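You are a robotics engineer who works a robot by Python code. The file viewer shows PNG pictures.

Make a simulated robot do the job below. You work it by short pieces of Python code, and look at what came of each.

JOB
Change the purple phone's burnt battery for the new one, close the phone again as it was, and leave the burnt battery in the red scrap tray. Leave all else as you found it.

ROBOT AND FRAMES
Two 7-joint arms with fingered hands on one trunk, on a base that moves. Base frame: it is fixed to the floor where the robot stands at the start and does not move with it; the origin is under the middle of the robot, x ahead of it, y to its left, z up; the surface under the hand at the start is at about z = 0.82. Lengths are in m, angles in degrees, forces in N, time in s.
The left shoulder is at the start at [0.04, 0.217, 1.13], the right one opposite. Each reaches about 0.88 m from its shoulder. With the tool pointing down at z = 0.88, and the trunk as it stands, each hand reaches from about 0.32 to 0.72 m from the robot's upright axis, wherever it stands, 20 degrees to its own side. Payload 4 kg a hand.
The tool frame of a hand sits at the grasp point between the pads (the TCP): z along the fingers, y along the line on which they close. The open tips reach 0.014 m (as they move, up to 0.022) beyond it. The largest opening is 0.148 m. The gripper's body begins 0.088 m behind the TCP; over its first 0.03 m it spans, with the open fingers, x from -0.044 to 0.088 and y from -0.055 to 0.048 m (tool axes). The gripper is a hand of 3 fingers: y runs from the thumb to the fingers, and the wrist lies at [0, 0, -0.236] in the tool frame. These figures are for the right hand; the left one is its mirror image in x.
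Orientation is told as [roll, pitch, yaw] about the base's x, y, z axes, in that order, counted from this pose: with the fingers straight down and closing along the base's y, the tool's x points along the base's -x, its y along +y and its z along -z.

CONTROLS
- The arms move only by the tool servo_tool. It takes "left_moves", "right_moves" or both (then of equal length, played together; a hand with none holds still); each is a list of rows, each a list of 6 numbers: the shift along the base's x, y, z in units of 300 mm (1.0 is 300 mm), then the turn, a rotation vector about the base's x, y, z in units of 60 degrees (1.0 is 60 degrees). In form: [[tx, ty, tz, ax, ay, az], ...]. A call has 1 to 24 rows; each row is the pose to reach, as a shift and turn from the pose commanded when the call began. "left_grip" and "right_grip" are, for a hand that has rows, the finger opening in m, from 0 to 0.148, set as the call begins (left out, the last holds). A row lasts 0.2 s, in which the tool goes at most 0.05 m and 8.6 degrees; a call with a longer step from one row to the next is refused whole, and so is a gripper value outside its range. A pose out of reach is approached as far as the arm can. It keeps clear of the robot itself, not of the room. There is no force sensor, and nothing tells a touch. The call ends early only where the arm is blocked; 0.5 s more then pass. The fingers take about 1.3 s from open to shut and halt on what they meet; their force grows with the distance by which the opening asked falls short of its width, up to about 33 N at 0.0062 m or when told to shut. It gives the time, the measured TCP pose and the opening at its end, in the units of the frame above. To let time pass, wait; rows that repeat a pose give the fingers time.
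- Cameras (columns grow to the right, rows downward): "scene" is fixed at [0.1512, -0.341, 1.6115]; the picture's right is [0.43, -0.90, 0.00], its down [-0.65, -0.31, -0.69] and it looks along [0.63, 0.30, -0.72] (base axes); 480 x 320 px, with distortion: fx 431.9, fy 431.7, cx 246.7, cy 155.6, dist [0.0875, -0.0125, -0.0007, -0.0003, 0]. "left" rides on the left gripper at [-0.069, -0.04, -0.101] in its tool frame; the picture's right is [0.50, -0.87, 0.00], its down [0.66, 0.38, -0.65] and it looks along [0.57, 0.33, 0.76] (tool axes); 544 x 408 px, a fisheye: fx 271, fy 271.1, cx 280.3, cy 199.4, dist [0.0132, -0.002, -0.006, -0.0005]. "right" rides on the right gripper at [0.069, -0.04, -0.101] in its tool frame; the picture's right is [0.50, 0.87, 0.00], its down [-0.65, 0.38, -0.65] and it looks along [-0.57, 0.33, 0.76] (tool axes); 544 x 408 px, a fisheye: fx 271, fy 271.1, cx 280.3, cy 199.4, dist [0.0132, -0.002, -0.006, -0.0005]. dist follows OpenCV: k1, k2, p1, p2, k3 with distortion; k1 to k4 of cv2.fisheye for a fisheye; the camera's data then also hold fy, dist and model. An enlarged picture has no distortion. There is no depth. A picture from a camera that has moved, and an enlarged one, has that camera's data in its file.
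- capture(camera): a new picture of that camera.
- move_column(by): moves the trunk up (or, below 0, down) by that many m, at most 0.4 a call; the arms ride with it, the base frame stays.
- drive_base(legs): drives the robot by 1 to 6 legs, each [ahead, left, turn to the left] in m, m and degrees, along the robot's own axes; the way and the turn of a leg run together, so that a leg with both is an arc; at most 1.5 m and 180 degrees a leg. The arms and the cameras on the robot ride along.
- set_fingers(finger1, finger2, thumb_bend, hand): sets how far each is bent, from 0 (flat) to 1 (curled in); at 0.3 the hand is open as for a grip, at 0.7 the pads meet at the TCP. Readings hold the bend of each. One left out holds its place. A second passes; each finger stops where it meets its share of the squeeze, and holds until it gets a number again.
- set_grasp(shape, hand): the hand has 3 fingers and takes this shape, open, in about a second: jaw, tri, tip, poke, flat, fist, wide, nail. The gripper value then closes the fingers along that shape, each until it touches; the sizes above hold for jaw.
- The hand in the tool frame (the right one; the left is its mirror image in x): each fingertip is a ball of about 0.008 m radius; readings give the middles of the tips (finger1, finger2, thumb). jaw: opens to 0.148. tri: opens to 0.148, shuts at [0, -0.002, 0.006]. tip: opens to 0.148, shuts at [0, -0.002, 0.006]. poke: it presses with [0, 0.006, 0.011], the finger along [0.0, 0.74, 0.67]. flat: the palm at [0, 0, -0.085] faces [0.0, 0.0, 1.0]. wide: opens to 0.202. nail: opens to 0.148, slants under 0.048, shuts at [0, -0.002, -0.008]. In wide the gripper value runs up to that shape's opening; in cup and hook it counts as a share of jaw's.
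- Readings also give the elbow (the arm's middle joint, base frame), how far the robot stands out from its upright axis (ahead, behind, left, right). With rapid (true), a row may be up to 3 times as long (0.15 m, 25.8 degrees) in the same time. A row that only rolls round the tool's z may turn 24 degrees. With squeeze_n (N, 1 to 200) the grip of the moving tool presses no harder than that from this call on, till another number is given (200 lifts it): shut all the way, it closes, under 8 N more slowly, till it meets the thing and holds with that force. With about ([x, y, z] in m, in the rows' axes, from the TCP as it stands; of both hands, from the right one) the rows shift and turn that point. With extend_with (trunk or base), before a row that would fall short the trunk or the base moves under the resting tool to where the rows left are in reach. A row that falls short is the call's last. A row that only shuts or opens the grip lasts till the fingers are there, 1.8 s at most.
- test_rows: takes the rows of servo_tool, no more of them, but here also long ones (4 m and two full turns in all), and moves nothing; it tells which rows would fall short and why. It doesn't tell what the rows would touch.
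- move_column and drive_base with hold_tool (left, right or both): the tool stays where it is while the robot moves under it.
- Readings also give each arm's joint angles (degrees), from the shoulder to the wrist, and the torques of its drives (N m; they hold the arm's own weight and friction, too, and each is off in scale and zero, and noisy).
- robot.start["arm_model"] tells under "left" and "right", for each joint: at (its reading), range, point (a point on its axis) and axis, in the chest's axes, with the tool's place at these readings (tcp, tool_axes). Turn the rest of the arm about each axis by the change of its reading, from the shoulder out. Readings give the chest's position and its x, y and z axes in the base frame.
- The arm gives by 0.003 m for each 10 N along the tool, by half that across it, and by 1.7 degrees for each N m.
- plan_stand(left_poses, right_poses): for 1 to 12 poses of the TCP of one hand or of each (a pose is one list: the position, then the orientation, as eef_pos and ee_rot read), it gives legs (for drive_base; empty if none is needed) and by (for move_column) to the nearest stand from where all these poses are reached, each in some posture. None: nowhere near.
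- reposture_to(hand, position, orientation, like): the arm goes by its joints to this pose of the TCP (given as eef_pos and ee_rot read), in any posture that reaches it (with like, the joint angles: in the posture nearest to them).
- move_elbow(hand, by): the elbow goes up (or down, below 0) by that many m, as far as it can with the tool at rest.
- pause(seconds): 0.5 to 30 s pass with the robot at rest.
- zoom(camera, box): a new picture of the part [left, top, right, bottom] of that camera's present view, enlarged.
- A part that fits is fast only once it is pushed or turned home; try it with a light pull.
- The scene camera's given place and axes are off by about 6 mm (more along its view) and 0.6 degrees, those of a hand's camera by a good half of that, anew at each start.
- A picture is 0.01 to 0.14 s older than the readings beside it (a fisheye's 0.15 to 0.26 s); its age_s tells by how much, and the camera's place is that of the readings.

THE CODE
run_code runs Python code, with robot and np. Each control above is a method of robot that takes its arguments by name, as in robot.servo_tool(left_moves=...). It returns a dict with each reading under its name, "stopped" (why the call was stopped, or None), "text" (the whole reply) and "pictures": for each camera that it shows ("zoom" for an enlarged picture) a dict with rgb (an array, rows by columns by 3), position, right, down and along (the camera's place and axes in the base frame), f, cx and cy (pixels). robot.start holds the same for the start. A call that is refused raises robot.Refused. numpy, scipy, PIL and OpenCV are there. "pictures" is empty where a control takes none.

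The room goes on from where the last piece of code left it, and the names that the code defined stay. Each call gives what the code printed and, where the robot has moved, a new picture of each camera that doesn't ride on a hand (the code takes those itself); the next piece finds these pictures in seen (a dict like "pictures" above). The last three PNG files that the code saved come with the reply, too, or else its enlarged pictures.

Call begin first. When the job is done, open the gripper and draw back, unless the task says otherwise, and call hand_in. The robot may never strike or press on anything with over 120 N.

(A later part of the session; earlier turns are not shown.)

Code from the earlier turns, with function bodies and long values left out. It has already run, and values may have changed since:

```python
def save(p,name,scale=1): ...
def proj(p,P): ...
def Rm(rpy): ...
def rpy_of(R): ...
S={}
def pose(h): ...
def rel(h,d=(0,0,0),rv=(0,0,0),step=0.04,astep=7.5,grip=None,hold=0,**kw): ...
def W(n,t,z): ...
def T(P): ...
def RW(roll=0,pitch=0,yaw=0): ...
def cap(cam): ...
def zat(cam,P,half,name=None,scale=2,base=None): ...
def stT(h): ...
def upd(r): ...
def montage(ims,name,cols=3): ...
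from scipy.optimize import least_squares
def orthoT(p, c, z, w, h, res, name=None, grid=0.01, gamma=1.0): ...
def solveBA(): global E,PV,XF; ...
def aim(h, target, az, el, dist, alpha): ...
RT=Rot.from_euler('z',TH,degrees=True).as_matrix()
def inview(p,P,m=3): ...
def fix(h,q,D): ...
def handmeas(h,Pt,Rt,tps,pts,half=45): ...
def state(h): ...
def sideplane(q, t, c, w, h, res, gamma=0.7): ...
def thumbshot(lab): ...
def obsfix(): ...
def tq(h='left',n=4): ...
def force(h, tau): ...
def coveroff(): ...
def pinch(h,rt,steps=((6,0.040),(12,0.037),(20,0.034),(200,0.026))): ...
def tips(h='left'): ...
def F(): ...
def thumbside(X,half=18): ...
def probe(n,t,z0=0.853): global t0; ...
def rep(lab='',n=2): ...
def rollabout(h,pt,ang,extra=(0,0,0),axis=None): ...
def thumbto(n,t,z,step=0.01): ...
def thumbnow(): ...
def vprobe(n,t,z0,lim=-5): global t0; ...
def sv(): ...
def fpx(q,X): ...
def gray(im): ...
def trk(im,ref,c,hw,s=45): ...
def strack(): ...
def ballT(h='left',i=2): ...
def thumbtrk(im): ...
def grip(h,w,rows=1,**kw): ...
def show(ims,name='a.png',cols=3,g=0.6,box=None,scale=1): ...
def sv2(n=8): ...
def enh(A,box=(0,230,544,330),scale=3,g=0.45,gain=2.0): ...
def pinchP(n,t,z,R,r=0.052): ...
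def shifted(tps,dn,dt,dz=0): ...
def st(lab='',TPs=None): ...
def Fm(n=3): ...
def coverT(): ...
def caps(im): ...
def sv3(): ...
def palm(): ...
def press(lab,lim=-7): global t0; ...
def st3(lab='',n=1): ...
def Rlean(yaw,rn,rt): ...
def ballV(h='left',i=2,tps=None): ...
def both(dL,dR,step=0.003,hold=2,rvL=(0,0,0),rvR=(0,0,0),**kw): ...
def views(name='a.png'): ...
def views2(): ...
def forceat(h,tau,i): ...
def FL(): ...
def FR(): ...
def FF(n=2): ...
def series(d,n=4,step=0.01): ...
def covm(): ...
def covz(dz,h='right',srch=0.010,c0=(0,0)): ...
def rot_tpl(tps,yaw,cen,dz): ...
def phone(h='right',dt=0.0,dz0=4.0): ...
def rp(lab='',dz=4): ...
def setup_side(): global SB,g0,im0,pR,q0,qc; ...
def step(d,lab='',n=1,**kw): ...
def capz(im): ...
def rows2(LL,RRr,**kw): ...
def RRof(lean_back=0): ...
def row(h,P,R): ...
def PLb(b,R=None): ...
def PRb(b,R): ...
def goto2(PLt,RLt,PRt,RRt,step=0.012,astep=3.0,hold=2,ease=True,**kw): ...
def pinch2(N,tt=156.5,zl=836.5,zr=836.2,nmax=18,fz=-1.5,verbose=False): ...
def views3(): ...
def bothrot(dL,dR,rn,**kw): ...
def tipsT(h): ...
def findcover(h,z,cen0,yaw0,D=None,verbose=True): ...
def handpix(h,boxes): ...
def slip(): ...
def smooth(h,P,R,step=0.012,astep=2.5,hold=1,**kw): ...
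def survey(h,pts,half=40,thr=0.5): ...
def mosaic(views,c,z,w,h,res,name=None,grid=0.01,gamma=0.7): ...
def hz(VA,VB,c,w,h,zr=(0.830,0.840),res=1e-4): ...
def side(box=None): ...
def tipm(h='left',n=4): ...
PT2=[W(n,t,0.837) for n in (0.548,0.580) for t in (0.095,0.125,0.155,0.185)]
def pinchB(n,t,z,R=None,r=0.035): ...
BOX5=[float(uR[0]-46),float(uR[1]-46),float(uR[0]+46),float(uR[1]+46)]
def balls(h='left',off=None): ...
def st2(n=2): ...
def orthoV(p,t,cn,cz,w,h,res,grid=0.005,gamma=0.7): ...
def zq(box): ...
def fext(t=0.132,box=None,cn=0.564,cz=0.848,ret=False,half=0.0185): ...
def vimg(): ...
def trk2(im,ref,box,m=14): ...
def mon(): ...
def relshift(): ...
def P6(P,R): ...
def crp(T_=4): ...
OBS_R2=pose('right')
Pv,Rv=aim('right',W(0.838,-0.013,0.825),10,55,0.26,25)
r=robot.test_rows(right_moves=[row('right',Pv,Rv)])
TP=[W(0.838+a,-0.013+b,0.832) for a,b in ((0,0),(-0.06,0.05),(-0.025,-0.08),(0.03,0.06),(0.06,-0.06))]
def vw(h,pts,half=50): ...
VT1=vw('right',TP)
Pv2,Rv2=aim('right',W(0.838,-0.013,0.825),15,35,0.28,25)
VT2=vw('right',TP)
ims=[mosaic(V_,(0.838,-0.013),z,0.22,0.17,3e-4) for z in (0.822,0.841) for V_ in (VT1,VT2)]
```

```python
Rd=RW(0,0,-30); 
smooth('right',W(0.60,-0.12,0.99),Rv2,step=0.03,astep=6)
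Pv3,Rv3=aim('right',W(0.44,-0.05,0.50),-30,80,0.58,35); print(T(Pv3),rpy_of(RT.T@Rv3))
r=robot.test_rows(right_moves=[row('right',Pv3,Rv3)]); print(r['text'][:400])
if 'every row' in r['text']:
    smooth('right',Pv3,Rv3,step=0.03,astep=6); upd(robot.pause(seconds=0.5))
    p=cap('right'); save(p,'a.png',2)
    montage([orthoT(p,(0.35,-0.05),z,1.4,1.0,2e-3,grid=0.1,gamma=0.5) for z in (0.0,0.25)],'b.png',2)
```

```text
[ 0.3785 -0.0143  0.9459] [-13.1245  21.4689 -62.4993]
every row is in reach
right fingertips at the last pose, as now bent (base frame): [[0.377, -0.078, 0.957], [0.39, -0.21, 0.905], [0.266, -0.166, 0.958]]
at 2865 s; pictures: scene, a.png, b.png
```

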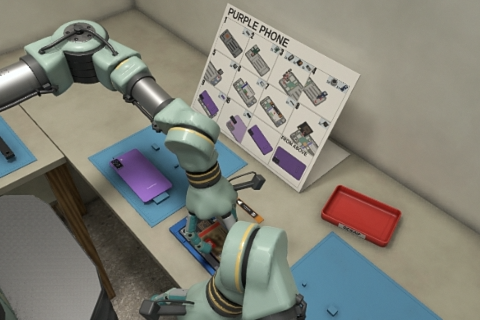

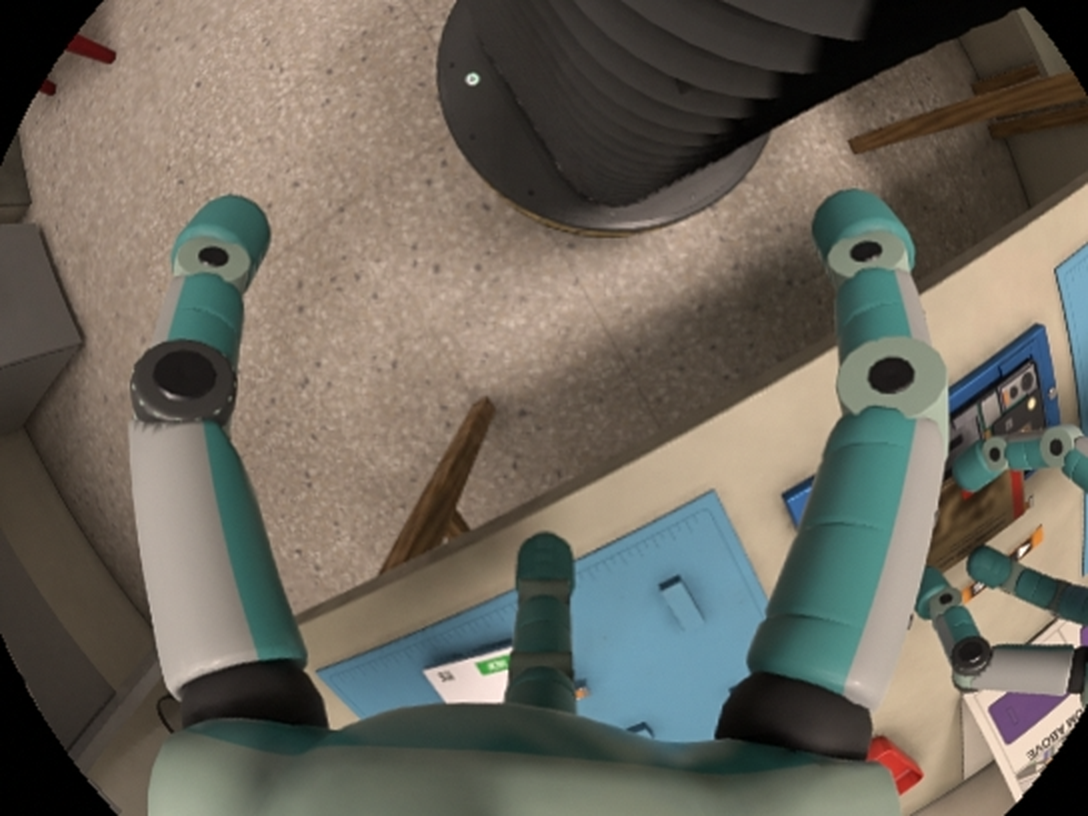

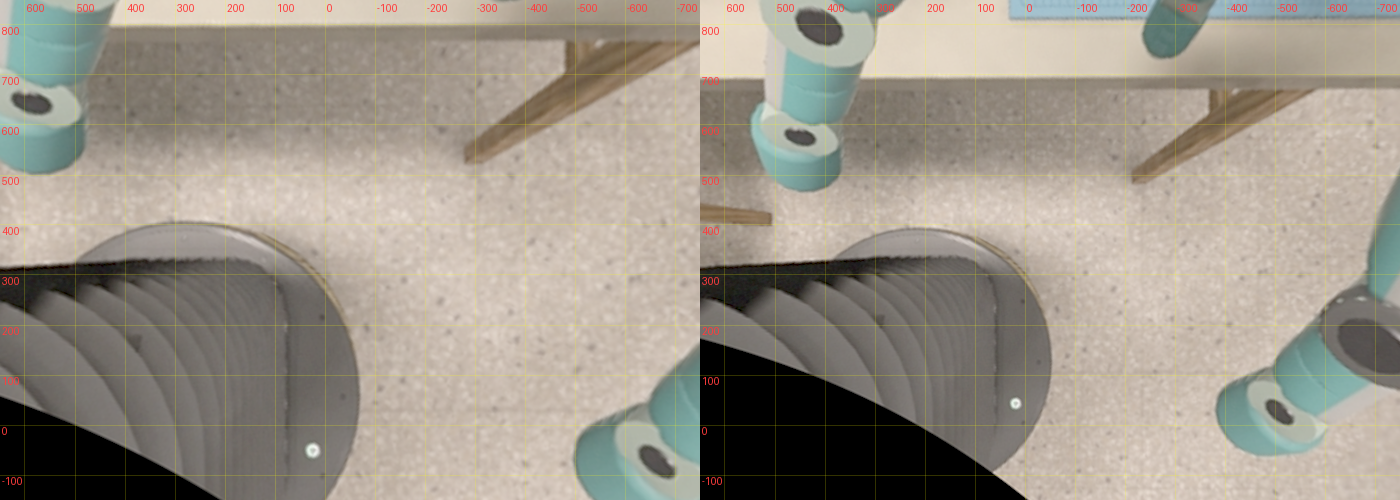

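```python
montage([orthoT(p,(0.30,-0.55),z,1.4,1.2,2e-3,grid=0.1,gamma=0.5) for z in (0.0,0.82)],'b.png',2)
Pv4,Rv4=aim('right',W(0.50,-0.55,0.82),-80,35,0.6,35); print(T(Pv4),rpy_of(RT.T@Rv4))
Rn=RW(0,0,-60)
smooth('right',W(0.47,-0.04,0.97),Rn,step=0.03,astep=6); upd(robot.pause(seconds=0.5))
print(S['stands out'],[k for k in S if 'elbow' in k],T(S['right_elbow']) if 'right_elbow' in S else None, T(S['left_elbow']) if 'left_elbow' in S else None)
save(cap('right'),'a.png',2); tips('left')
```

```text
[ 0.4338 -0.1738  1.0965] [  10.3143  -17.2293 -111.5675]
[0.536, 0.276, 0.293, 0.587] ['left_elbow', 'right_elbow'] [ 0.3731 -0.2799  1.1021] [0.5282 0.4687 1.164 ]
jaw [[-29.9, 17.3, 7.2], [29.6, 16.6, 7.3], [-0.5, -30.5, 6.3]] r [34.5 33.9 30.5] [0.55, 0.55, 0.57] 0.0469
at 2867 s; pictures: scene, b.png, a.png
```

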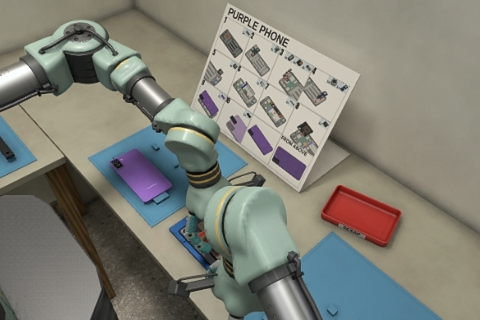

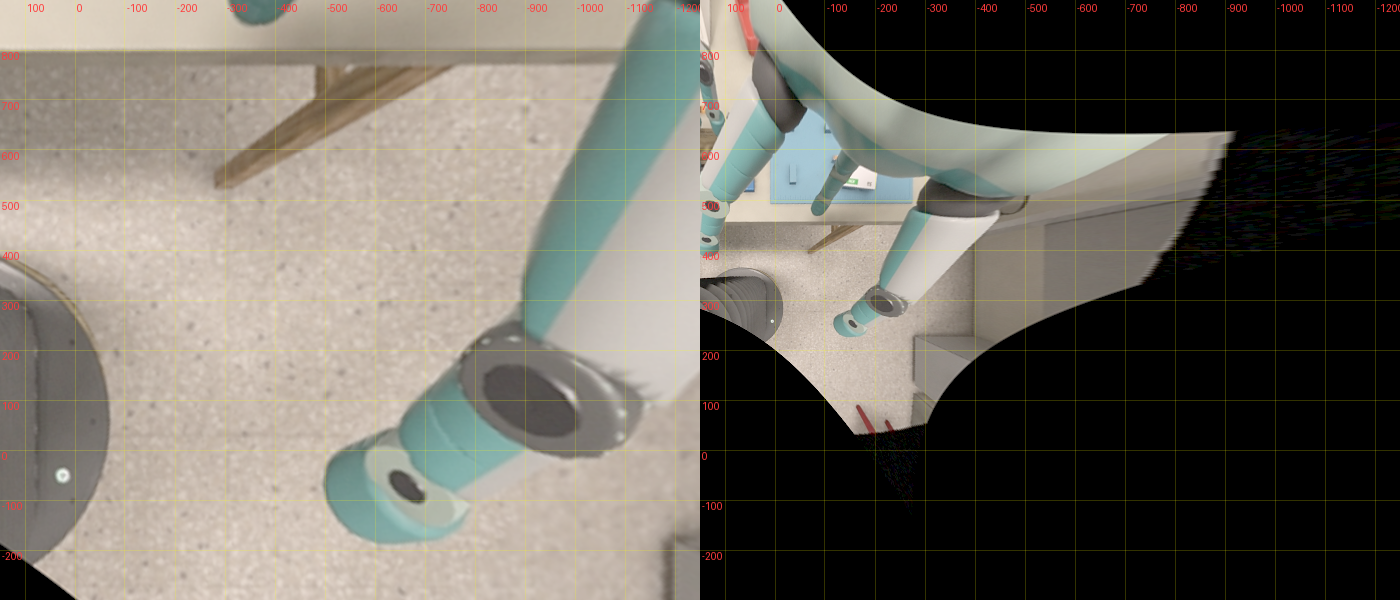

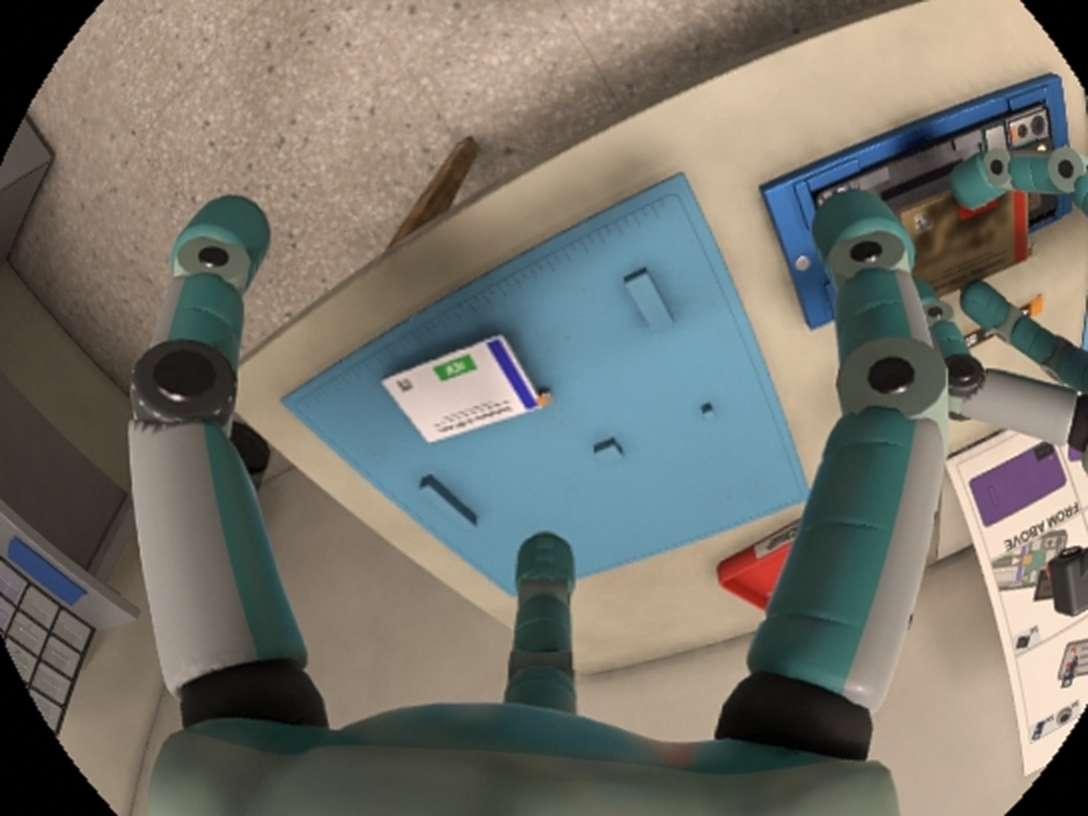

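```python
r=upd(robot.drive_base(legs=[[0.0,-0.32,0.0],[0.058,0.0,0.0]])); upd(robot.pause(seconds=0.5))
b=S['robot x, y, heading']; print(b,T([b[0],b[1],0])); stT('left'); stT('right'); tips('left')
RTr=RW(-18,0,31)
Pt=pinchP(0.851,0.0,0.835,RTr,0.034)
r=robot.test_rows(left_moves=[row('left',Pt+W(0,0,0.04),RTr),row('left',Pt,RTr)]); print(r['text'][:500])
save(cap('left'),'a.png',2)
```

```text
[0.1338, -0.1485, -21.5] [ 0.1793 -0.0885  0.    ]
left ntz [ 0.6204 -0.1964  0.8909] rpyT [-18.1    0.1   -1.38] w 0.0469 q [93.7, 8.0, -99.6, 97.7, -107.3, 73.4, -23.2] t 2871.4
right ntz [ 0.5296 -0.3587  0.971 ] rpyT [  0.2    0.   -60.08] w 0.1476 q [73.5, 57.3, -53.2, 134.1, -140.4, 147.3, 166.1] t 2871.4
jaw [[-29.9, 17.3, 7.2], [29.6, 16.6, 7.3], [-0.5, -30.5, 6.3]] r [34.5 33.9 30.5] [0.55, 0.55, 0.57] 0.0469
every row is in reach
left fingertips at the last pose, as now bent (base frame): [[0.82, -0.311, 0.835], [0.761, -0.32, 0.835], [0.798, -0.36, 0.85]]
at 2871 s; pictures: scene, a.png
```

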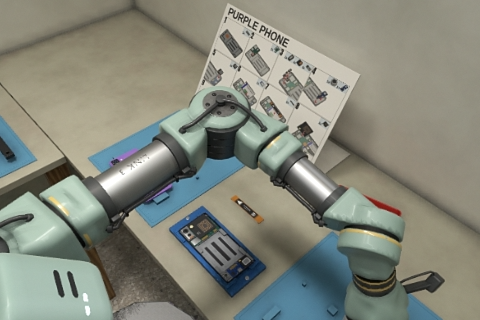

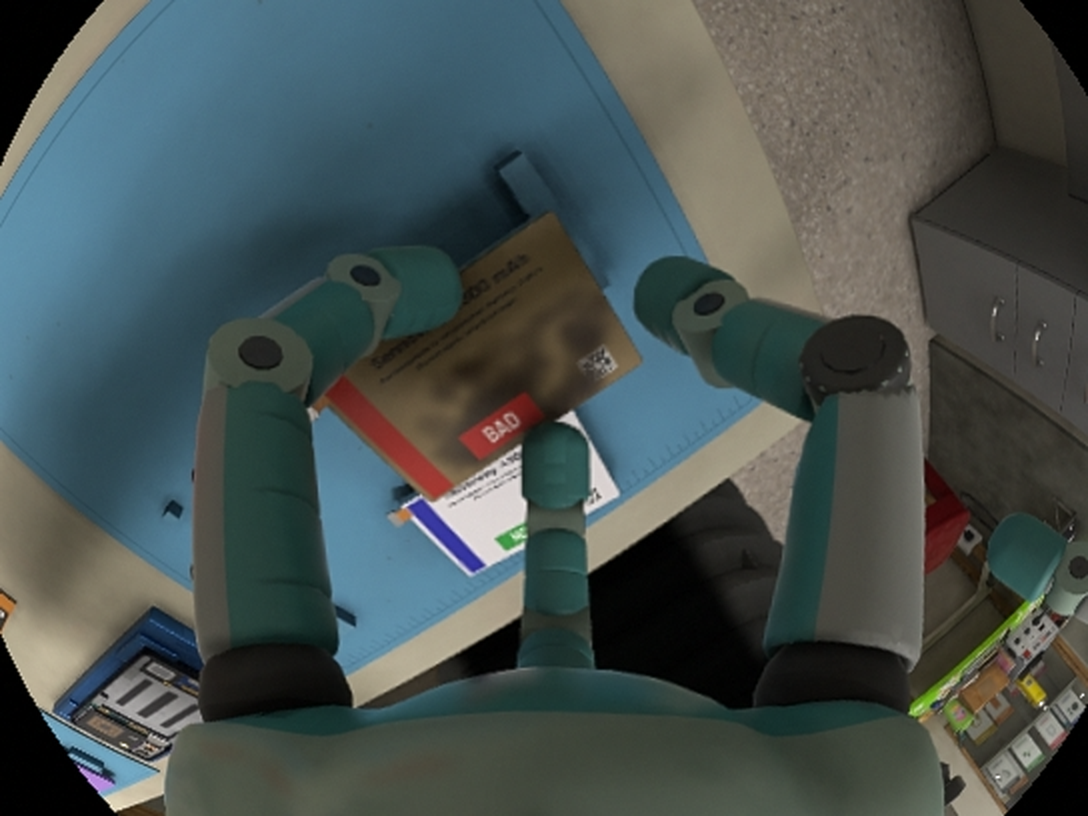

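```python
def backp(p,u,v,z):
    f=lambda x: proj(p,W(x[0],x[1],z))-np.array([u,v]); return least_squares(f,[0.8,0.1],x_scale=1e-3).x
sc=cap('scene'); print('card corner',backp(fix('scene',sc,np.zeros(6)) if 'scene' in E else sc,298,192,0.82))
Ro=OBS_R2[1]; Rot15=RT@Rm([0,0,-5])@RT.T
Po=W(0.765,-0.215,0.955)
r=robot.test_rows(right_moves=[row('right',W(0.62,-0.33,0.98),Ro),row('right',Po,Rot15@Ro)]); print(r['text'][:500])
```

```text
card corner [0.7909 0.1288]
right hand would fall short: row 2 (row 2: joint 6 at its end (1 is at the shoulder); short by 0.081 m and 89.0 degrees; another posture of the arm reaches the last pose; with extend_with the robot looks for a place from which the rows are in reach)
right fingertips at the last pose, as now bent (base frame): [[0.683, -0.538, 0.987], [0.659, -0.426, 0.903], [0.556, -0.475, 0.988]]
at 2871 s; pictures: scene
```

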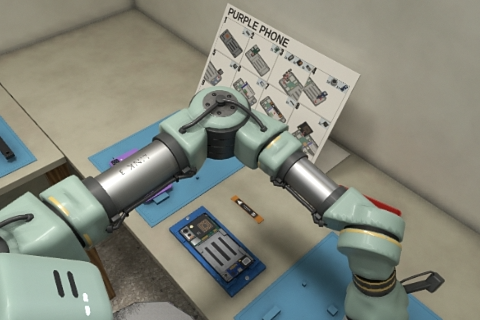

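```python
smooth('left',Pt+W(0,0,0.045),RTr,step=0.014,astep=2.5); stT('left'); tips('left'); print(T(S['left_elbow']))
P1=W(0.66,-0.36,0.99)
try:
    r=upd(robot.reposture_to(hand='right',position=[float(x) for x in P1],orientation=[float(x) for x in rpy_of(Ro)],like=[68.7,71.2,-69.3,100.9,-82.6,85.9,28.1])); stT('right')
    r=robot.test_rows(right_moves=[row('right',Po,Rot15@Ro)]); print(r['text'][:500])
except robot.Refused as e: print('refused',e)
save(cap('left'),'a.png',2)
```

```text
left ntz [ 0.8591 -0.0115  0.8924] rpyT [-18.     0.    30.62] w 0.047 q [91.7, 14.8, -100.1, 52.7, -97.7, 78.6, -46.5] t 2876.8
jaw [[-29.9, 17.3, 7.2], [29.6, 16.6, 7.3], [-0.5, -30.5, 6.3]] r [34.5 33.9 30.5] [0.55, 0.55, 0.57] 0.047
[0.5778 0.1944 1.1508]
right ntz [ 0.6608 -0.3594  0.9906] rpyT [ 25.5  -36.1   50.92] w 0.1476 q [75.4, 64.4, -65.0, 94.1, -87.3, 96.6, 30.1] t 2880.5
right hand would fall short: row 1 (row 1: joint 6 at its end (1 is at the shoulder); short by 0.126 m and 124.0 degrees; another posture of the arm reaches the last pose; with extend_with the robot looks for a place from which the rows are in reach)
right fingertips at the last pose, as now bent (base frame): [[0.682, -0.538, 0.987], [0.659, -0.426, 0.903], [0.555, -0.474, 0.987]]
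at 2880 s; pictures: scene, a.png
```

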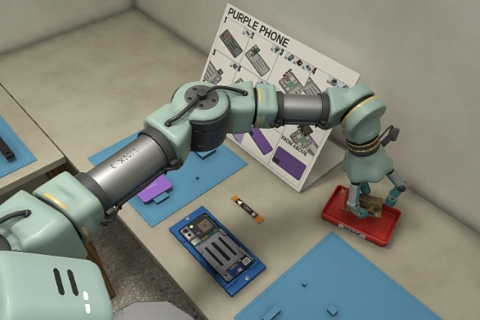

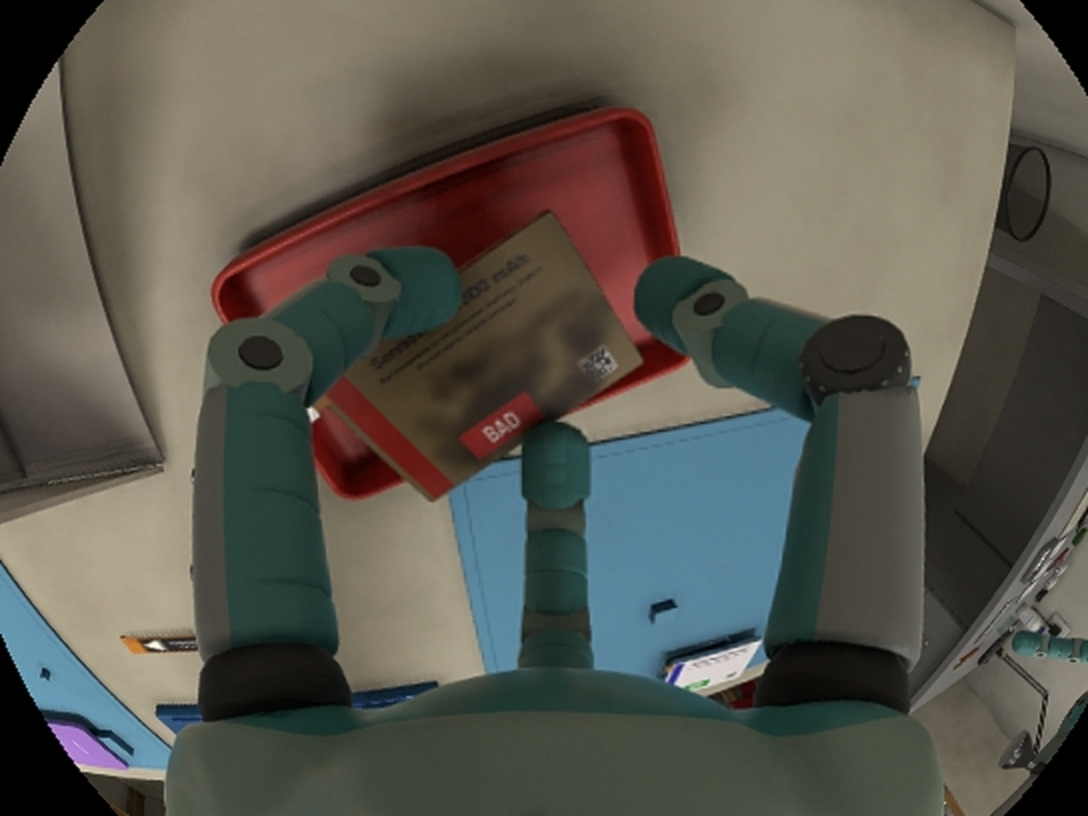

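```python
Po=W(0.775,-0.225,0.955)
r=robot.test_rows(right_moves=[row('right',Po,Ro)]); print(r['text'][:300])
if 'every row' in r['text']: smooth('right',Po,Ro,step=0.02)
smooth('left',Pt+W(0,0,0.012),RTr,step=0.006); upd(robot.pause(seconds=0.5)); stT('left')
pr=cap('right'); uR=proj(pr,W(0.851,0.0,0.842)); BOX6=[float(uR[0]-55),float(uR[1]-55),float(uR[0]+55),float(uR[1]+55)]
show([side(BOX6)],'a.png',1,0.7,scale=2)
pl=cap('left'); orthoT(fix('left',pl,np.zeros(6)),(0.851,0.0),0.841,0.2,0.17,2e-4,'b.png',gamma=0.7)
```

```text
every row is in reach
right fingertips at the last pose, as now bent (base frame): [[0.56, -0.494, 0.922], [0.66, -0.437, 1.006], [0.692, -0.547, 0.922]]
left ntz [ 0.8575 -0.0144  0.8568] rpyT [-17.9    0.3   31.02] w 0.047 q [87.9, 14.2, -100.2, 52.0, -98.6, 74.8, -44.9] t 2886.0
at 2886 s; pictures: scene, a.png, b.png
```

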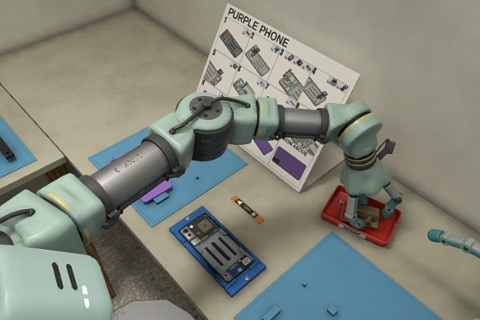

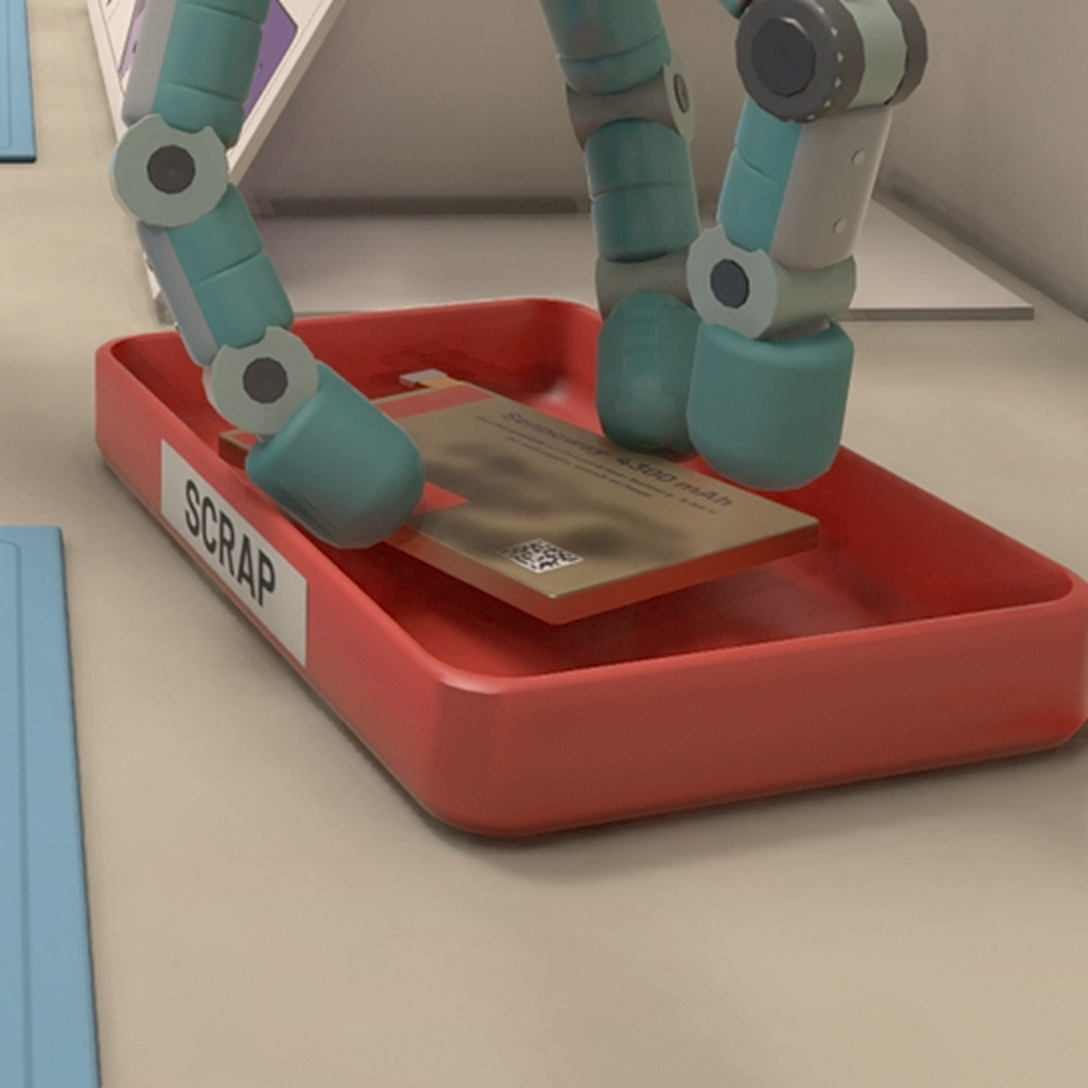

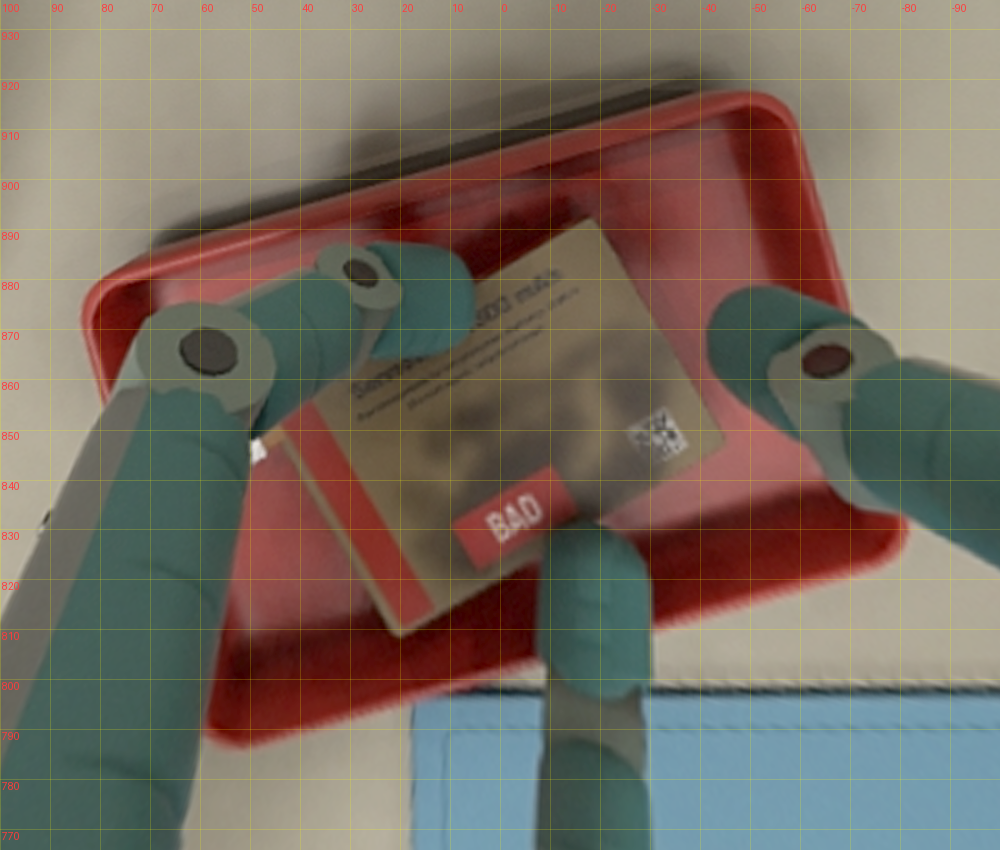

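```python
offL=np.zeros(3); rel('left',W(0.003,0.001,-0.004),step=0.002,hold=2); t0=tq('left',3).mean(0); ims=[side(BOX6)]
for i in range(10):
    rel('left',W(0,0,-0.0012),hold=2); b,f=st2(2)
    if f[2]<-1.5 or np.hypot(f[0],f[1])>1.2 or b[:2,2].mean()<833: break
ims.append(side(BOX6)); show(ims,'a.png',2,0.7,scale=1.5)
```

```text
f1 [880.4  15.5 838.3] f2 [829.7 -15.7 838.7] th [878.5 -38.3 854. ] w 47.2 F [ 0.2 -0.1  0.2]
f1 [879.1  15.  838.8] f2 [828.4 -16.2 839.3] th [877.2 -38.8 854.5] w 47.2 F [-0.1 -0.3  0. ]
f1 [878.4  14.9 836.7] f2 [827.8 -16.4 837.1] th [876.6 -39.  852.4] w 47.2 F [ 0.3 -0.5 -0.6]
f1 [879.7  14.7 834.9] f2 [829.  -16.5 835.4] th [877.8 -39.1 850.6] w 47.2 F [ 0.1 -0.3 -0.2]
f1 [879.6  15.2 836.4] f2 [829.1 -16.2 836.8] th [878.  -38.6 852.1] w 47.0 F [-0.1 -0.3 -2.4]
at 2897 s; pictures: scene, a.png
```

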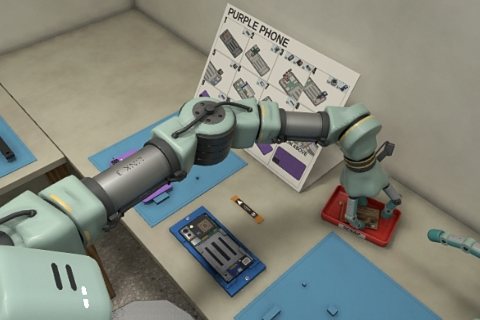

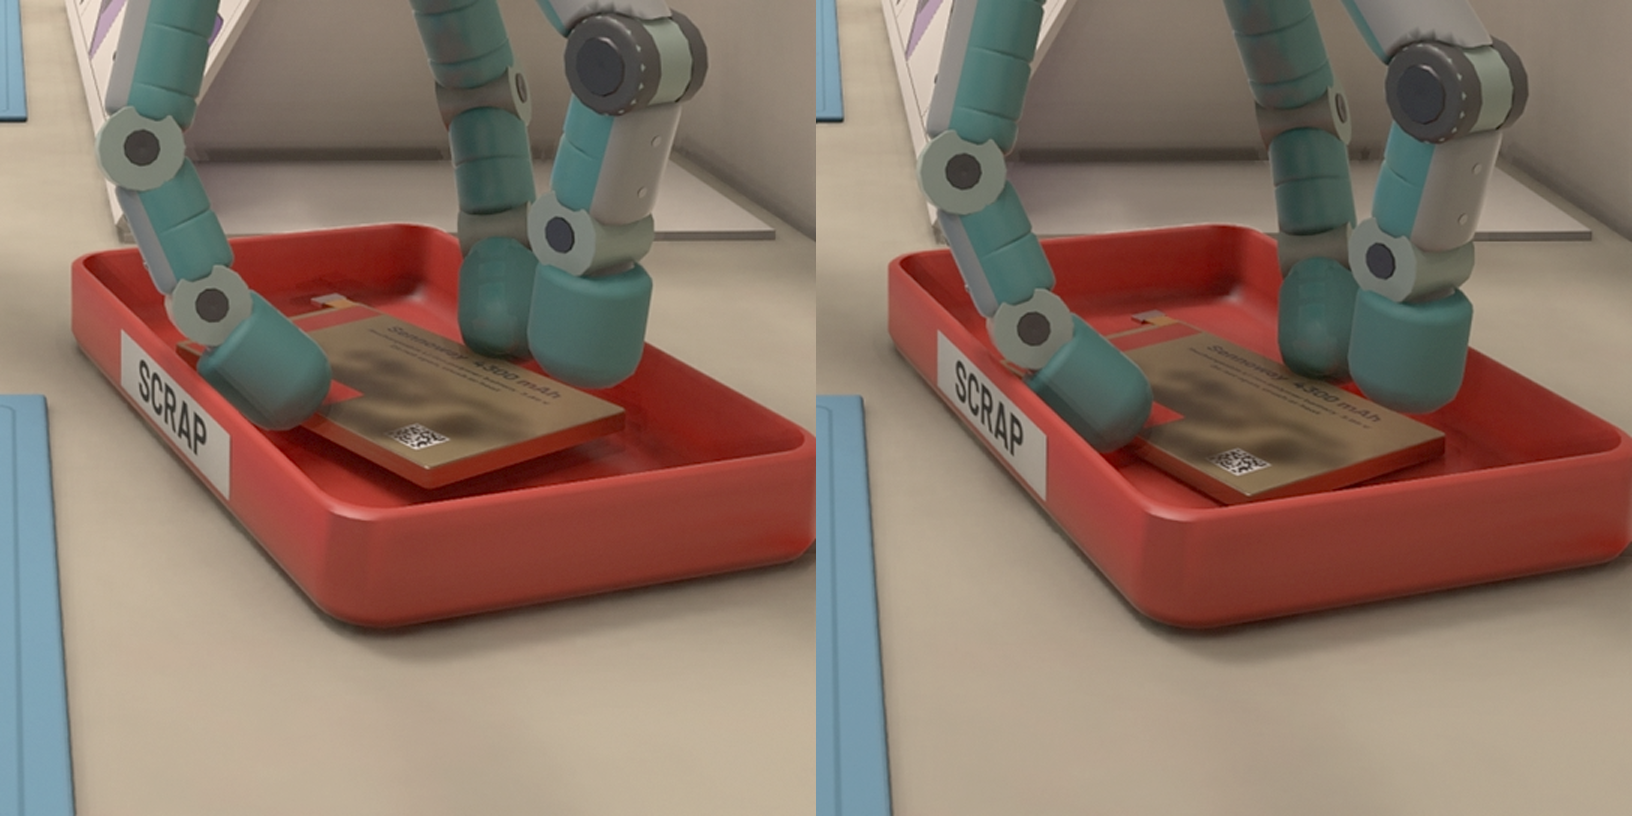

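```python
grip('left',0.056,rows=3); st2(2); ims=[side(BOX6)]
rel('left',W(0,0,0.008),step=0.002,hold=1); st2(1); ims.append(side(BOX6))
smooth('left',pose('left')[0]+W(0,0,0.04),RTr,step=0.008); ims.append(side(BOX6))
show(ims,'a.png',3,0.7)
pl=cap('left'); orthoT(fix('left',pl,np.zeros(6)),(0.851,0.0),0.828,0.2,0.17,2.5e-4,'b.png',gamma=0.7)
```

```text
f1 [878.   16.9 836.4] f2 [827.6 -14.2 837. ] th [880.1 -43.  853.5] w 55.6 F [ 0.1 -0.1 -1.7]
f1 [878.8  16.9 842.8] f2 [827.4 -13.8 842.8] th [879.7 -42.7 859.4] w 55.8 F [-0.2  0.2  0.6]
at 2904 s; pictures: scene, a.png, b.png
```

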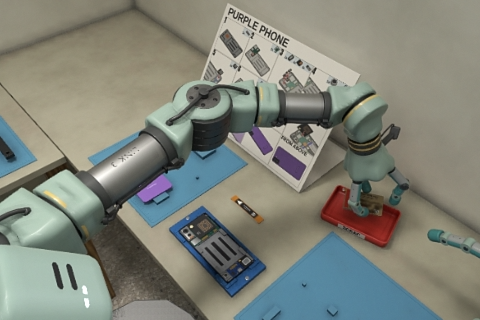

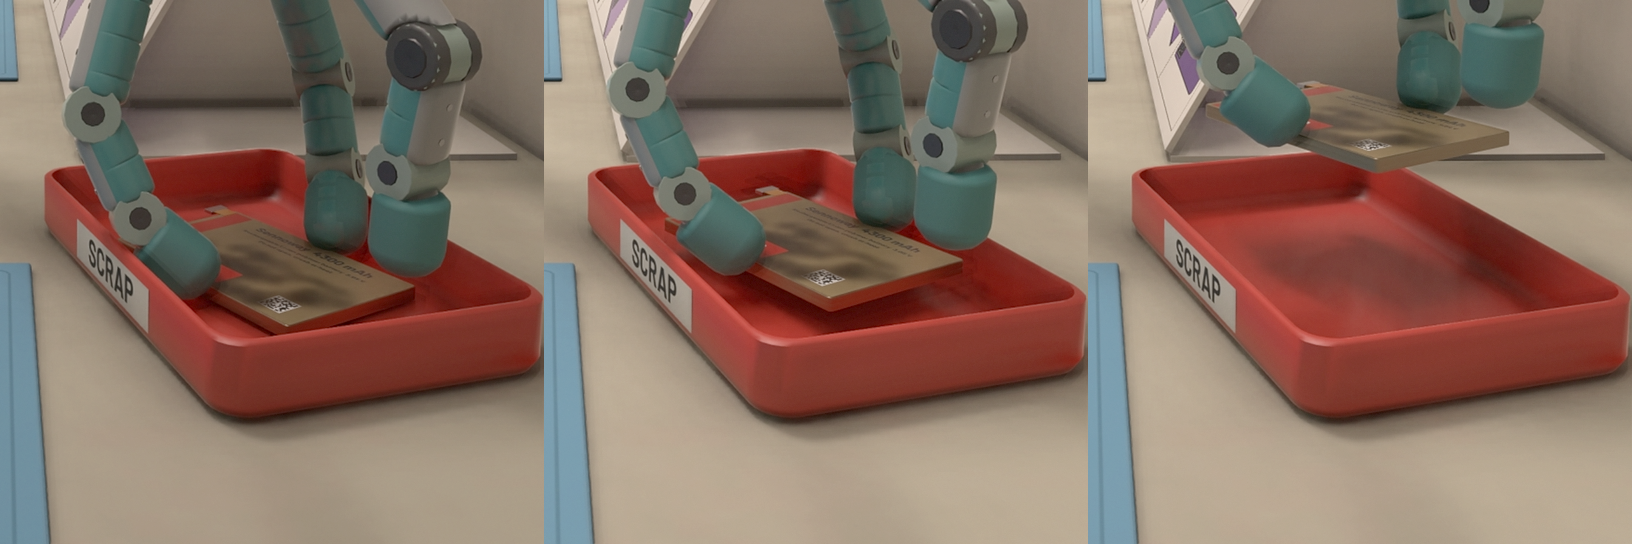

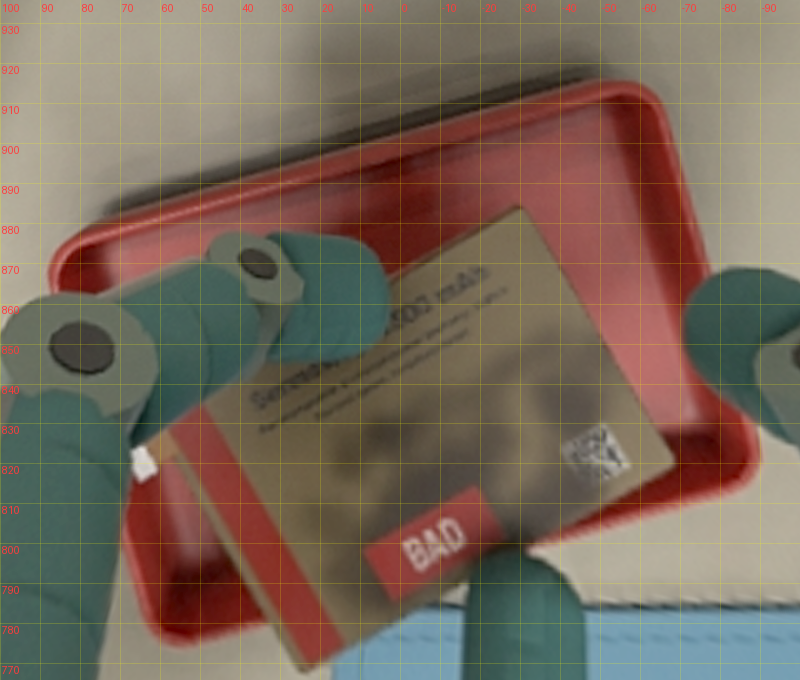

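```python
b=balls(); dz=(b[:2,2].mean()-839)/1000; print(dz)
smooth('left',pose('left')[0]+W(0.001,0,-dz),RTr,step=0.007); t0=tq('left',2).mean(0); st2(1)
for i in range(6):
    rel('left',W(0,0,-0.0012),hold=2); b,f=st2(2)
    if f[2]<-1.2 or np.hypot(f[0],f[1])>1.2 or b[:2,2].mean()<835.3: break
ims=[side(BOX6)]
grip('left',0.064,rows=3); st2(2); tips('left'); ims.append(side(BOX6))
rel('left',W(0,0,0.005),step=0.002,hold=2); st2(1); ims.append(side(BOX6))
show(ims,'a.png',3,0.7)
```

```text
0.04408835871328245
f1 [879.9  16.3 839.7] f2 [826.7 -16.  838.1] th [880.9 -43.2 855.2] w 55.7 F [-0.1  0.2 -0.2]
f1 [880.9  16.1 838.4] f2 [829.8 -16.4 838.1] th [881.9 -43.6 854.5] w 55.7 F [-0.1  0.   0.1]
f1 [881.3  17.4 837. ] f2 [830.2 -15.  836.6] th [882.3 -42.2 853.1] w 55.8 F [-0.  -0.2 -0.7]
f1 [881.2  16.9 835.6] f2 [829.  -15.3 835.3] th [882.  -42.  851.7] w 55.6 F [ 0.2 -0.1  0.1]
f1 [881.2  16.3 835.9] f2 [829.3 -15.  835.2] th [882.  -42.6 852.1] w 55.3 F [-0.3 -0.4 -1.9]
f1 [881.6  19.2 835.5] f2 [824.4 -15.7 835.8] th [883.2 -46.  853.6] w 63.0 F [ 1.2  0.1 -3.9]
jaw [[-33.4, 19.2, 6.5], [34.0, 19.7, 5.6], [-0.7, -40.1, 6.2]] r [38.5 39.3 40.1] [0.53, 0.53, 0.53] 0.0628
f1 [883.4  21.7 839.3] f2 [822.2 -16.5 838.5] th [883.1 -45.6 857.6] w 64.8 F [ 0.2 -0.5 -2.3]
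at 2920 s; pictures: scene, a.png
```

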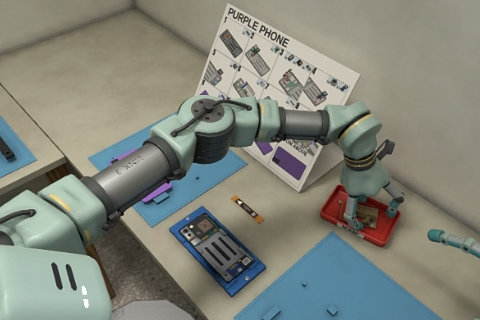

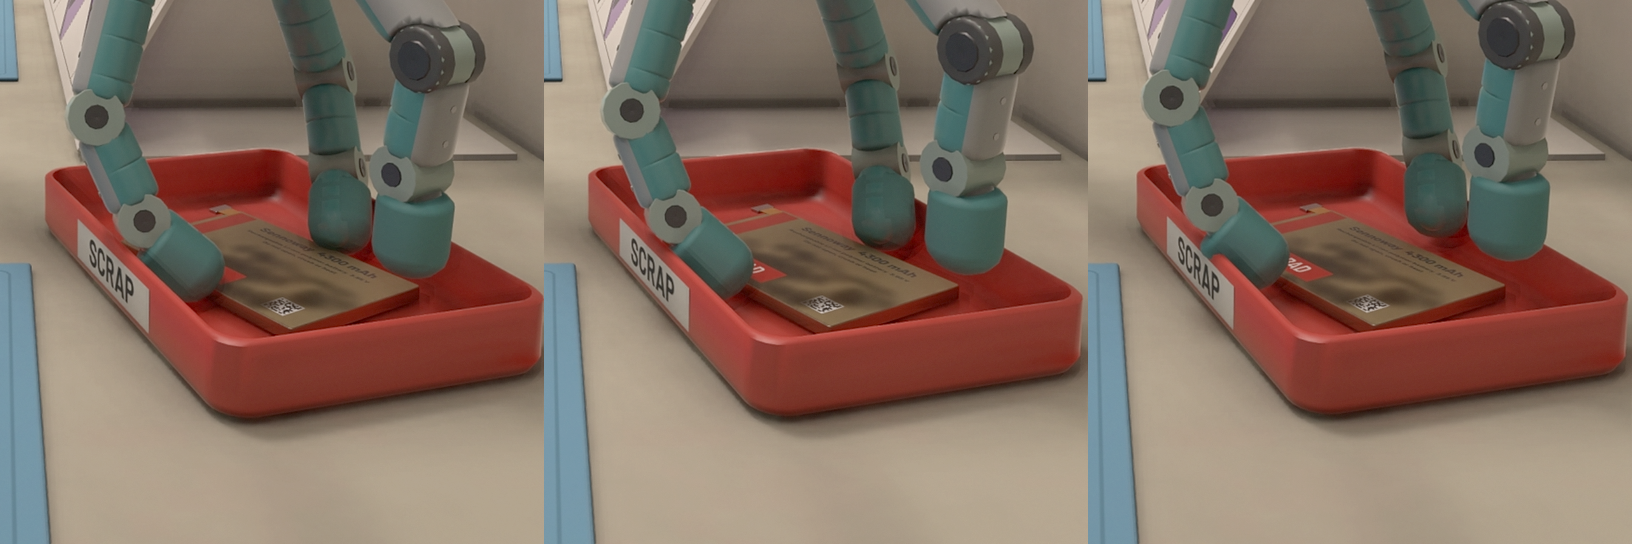

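```python
ims=[]
rel('left',W(0,0,0.005),step=0.0015,hold=2); st2(1); ims.append(side(BOX6))
rel('left',W(0,0,0.008),step=0.002,hold=2); st2(1); ims.append(side(BOX6))
show(ims,'a.png',2,0.7)
```

```text
f1 [883.4  20.3 843.7] f2 [825.2 -14.6 844. ] th [884.3 -46.3 862. ] w 64.5 F [ 0.1 -0.2 -0.8]
f1 [881.5  20.8 852.8] f2 [823.2 -14.1 853.1] th [882.3 -45.8 871.1] w 64.5 F [-0.3  0.3  0.4]
at 2924 s; pictures: scene, a.png
```

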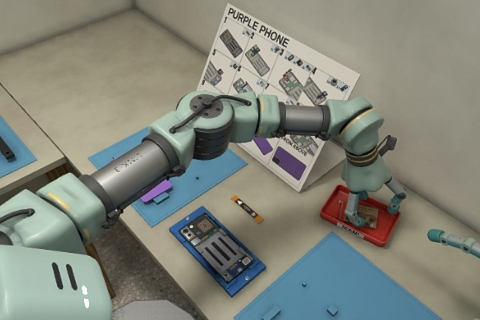

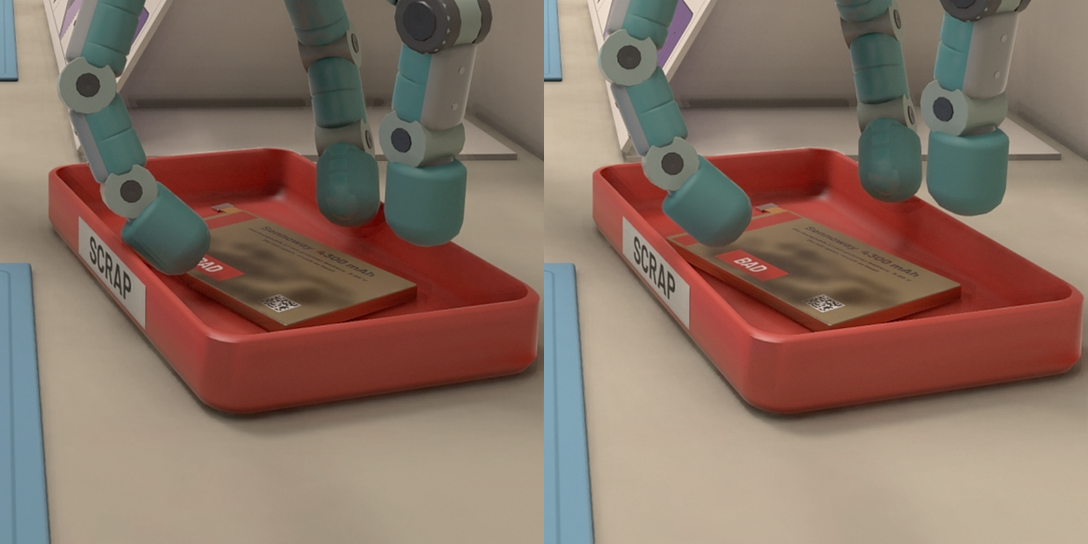

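```python
smooth('left',pose('left')[0]+W(0,0,0.05),RTr,step=0.012)
smooth('right',W(0.60,-0.36,0.96),Ro,step=0.025); smooth('right',W(0.542,-0.345,0.926),Ro,step=0.02); stT('right')
smooth('left',W(0.68,0.05,0.93),RW(0,0,30),step=0.025,astep=5); grip('left',0.13,rows=3,squeeze_n=200)
Pv,Rv=aim('left',W(0.563,0.145,0.837),180,80,0.18,22)
smooth('left',Pv,Rv,step=0.025,astep=5); upd(robot.pause(seconds=0.5)); stT('left')
VWELL=survey('left',PT2)
mosaic([VWELL[0]]+VWELL[1],(0.563,0.138),0.8363,0.13,0.085,1e-4,'a.png')
Pv,Rv=aim('left',W(0.545,-0.143,0.835),180,80,0.18,22)
r=robot.test_rows(left_moves=[row('left',Pv,Rv)]); print(r['text'][:300])
smooth('left',Pv,Rv,step=0.025,astep=5); upd(robot.pause(seconds=0.5)); stT('left')
PT3=[W(0.545+a,-0.143+b,0.835) for a in (-0.016,0.016) for b in (-0.03,0,0.03)]
VNEW=vw('left',PT3,40)
mosaic(VNEW,(0.545,-0.143),0.8348,0.13,0.085,1e-4,'b.png')
```

```text
right ntz [ 0.5408 -0.347   0.9272] rpyT [ 25.5  -36.3   51.02] w 0.1476 q [58.3, 80.3, -63.6, 120.4, -81.1, 73.9, 39.3] t 2929.3
left ntz [0.5372 0.1445 0.8977] rpyT [ -6.1  -10.4   30.52] w 0.1289 q [107.0, 54.5, -115.7, 144.5, -132.8, 89.5, 4.8] t 2936.6
locate left [('SR', 0.67)] rms mm 0.004
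every row is in reach
left fingertips at the last pose, as now bent (base frame): [[0.487, -0.281, 0.901], [0.365, -0.3, 0.878], [0.44, -0.398, 0.9]]
left ntz [ 0.5197 -0.1443  0.8991] rpyT [ -5.9  -10.4   30.52] w 0.1289 q [98.3, 0.5, -101.0, 122.8, -129.9, 99.6, 32.4] t 2940.1
at 2940 s; pictures: scene, a.png, b.png
```

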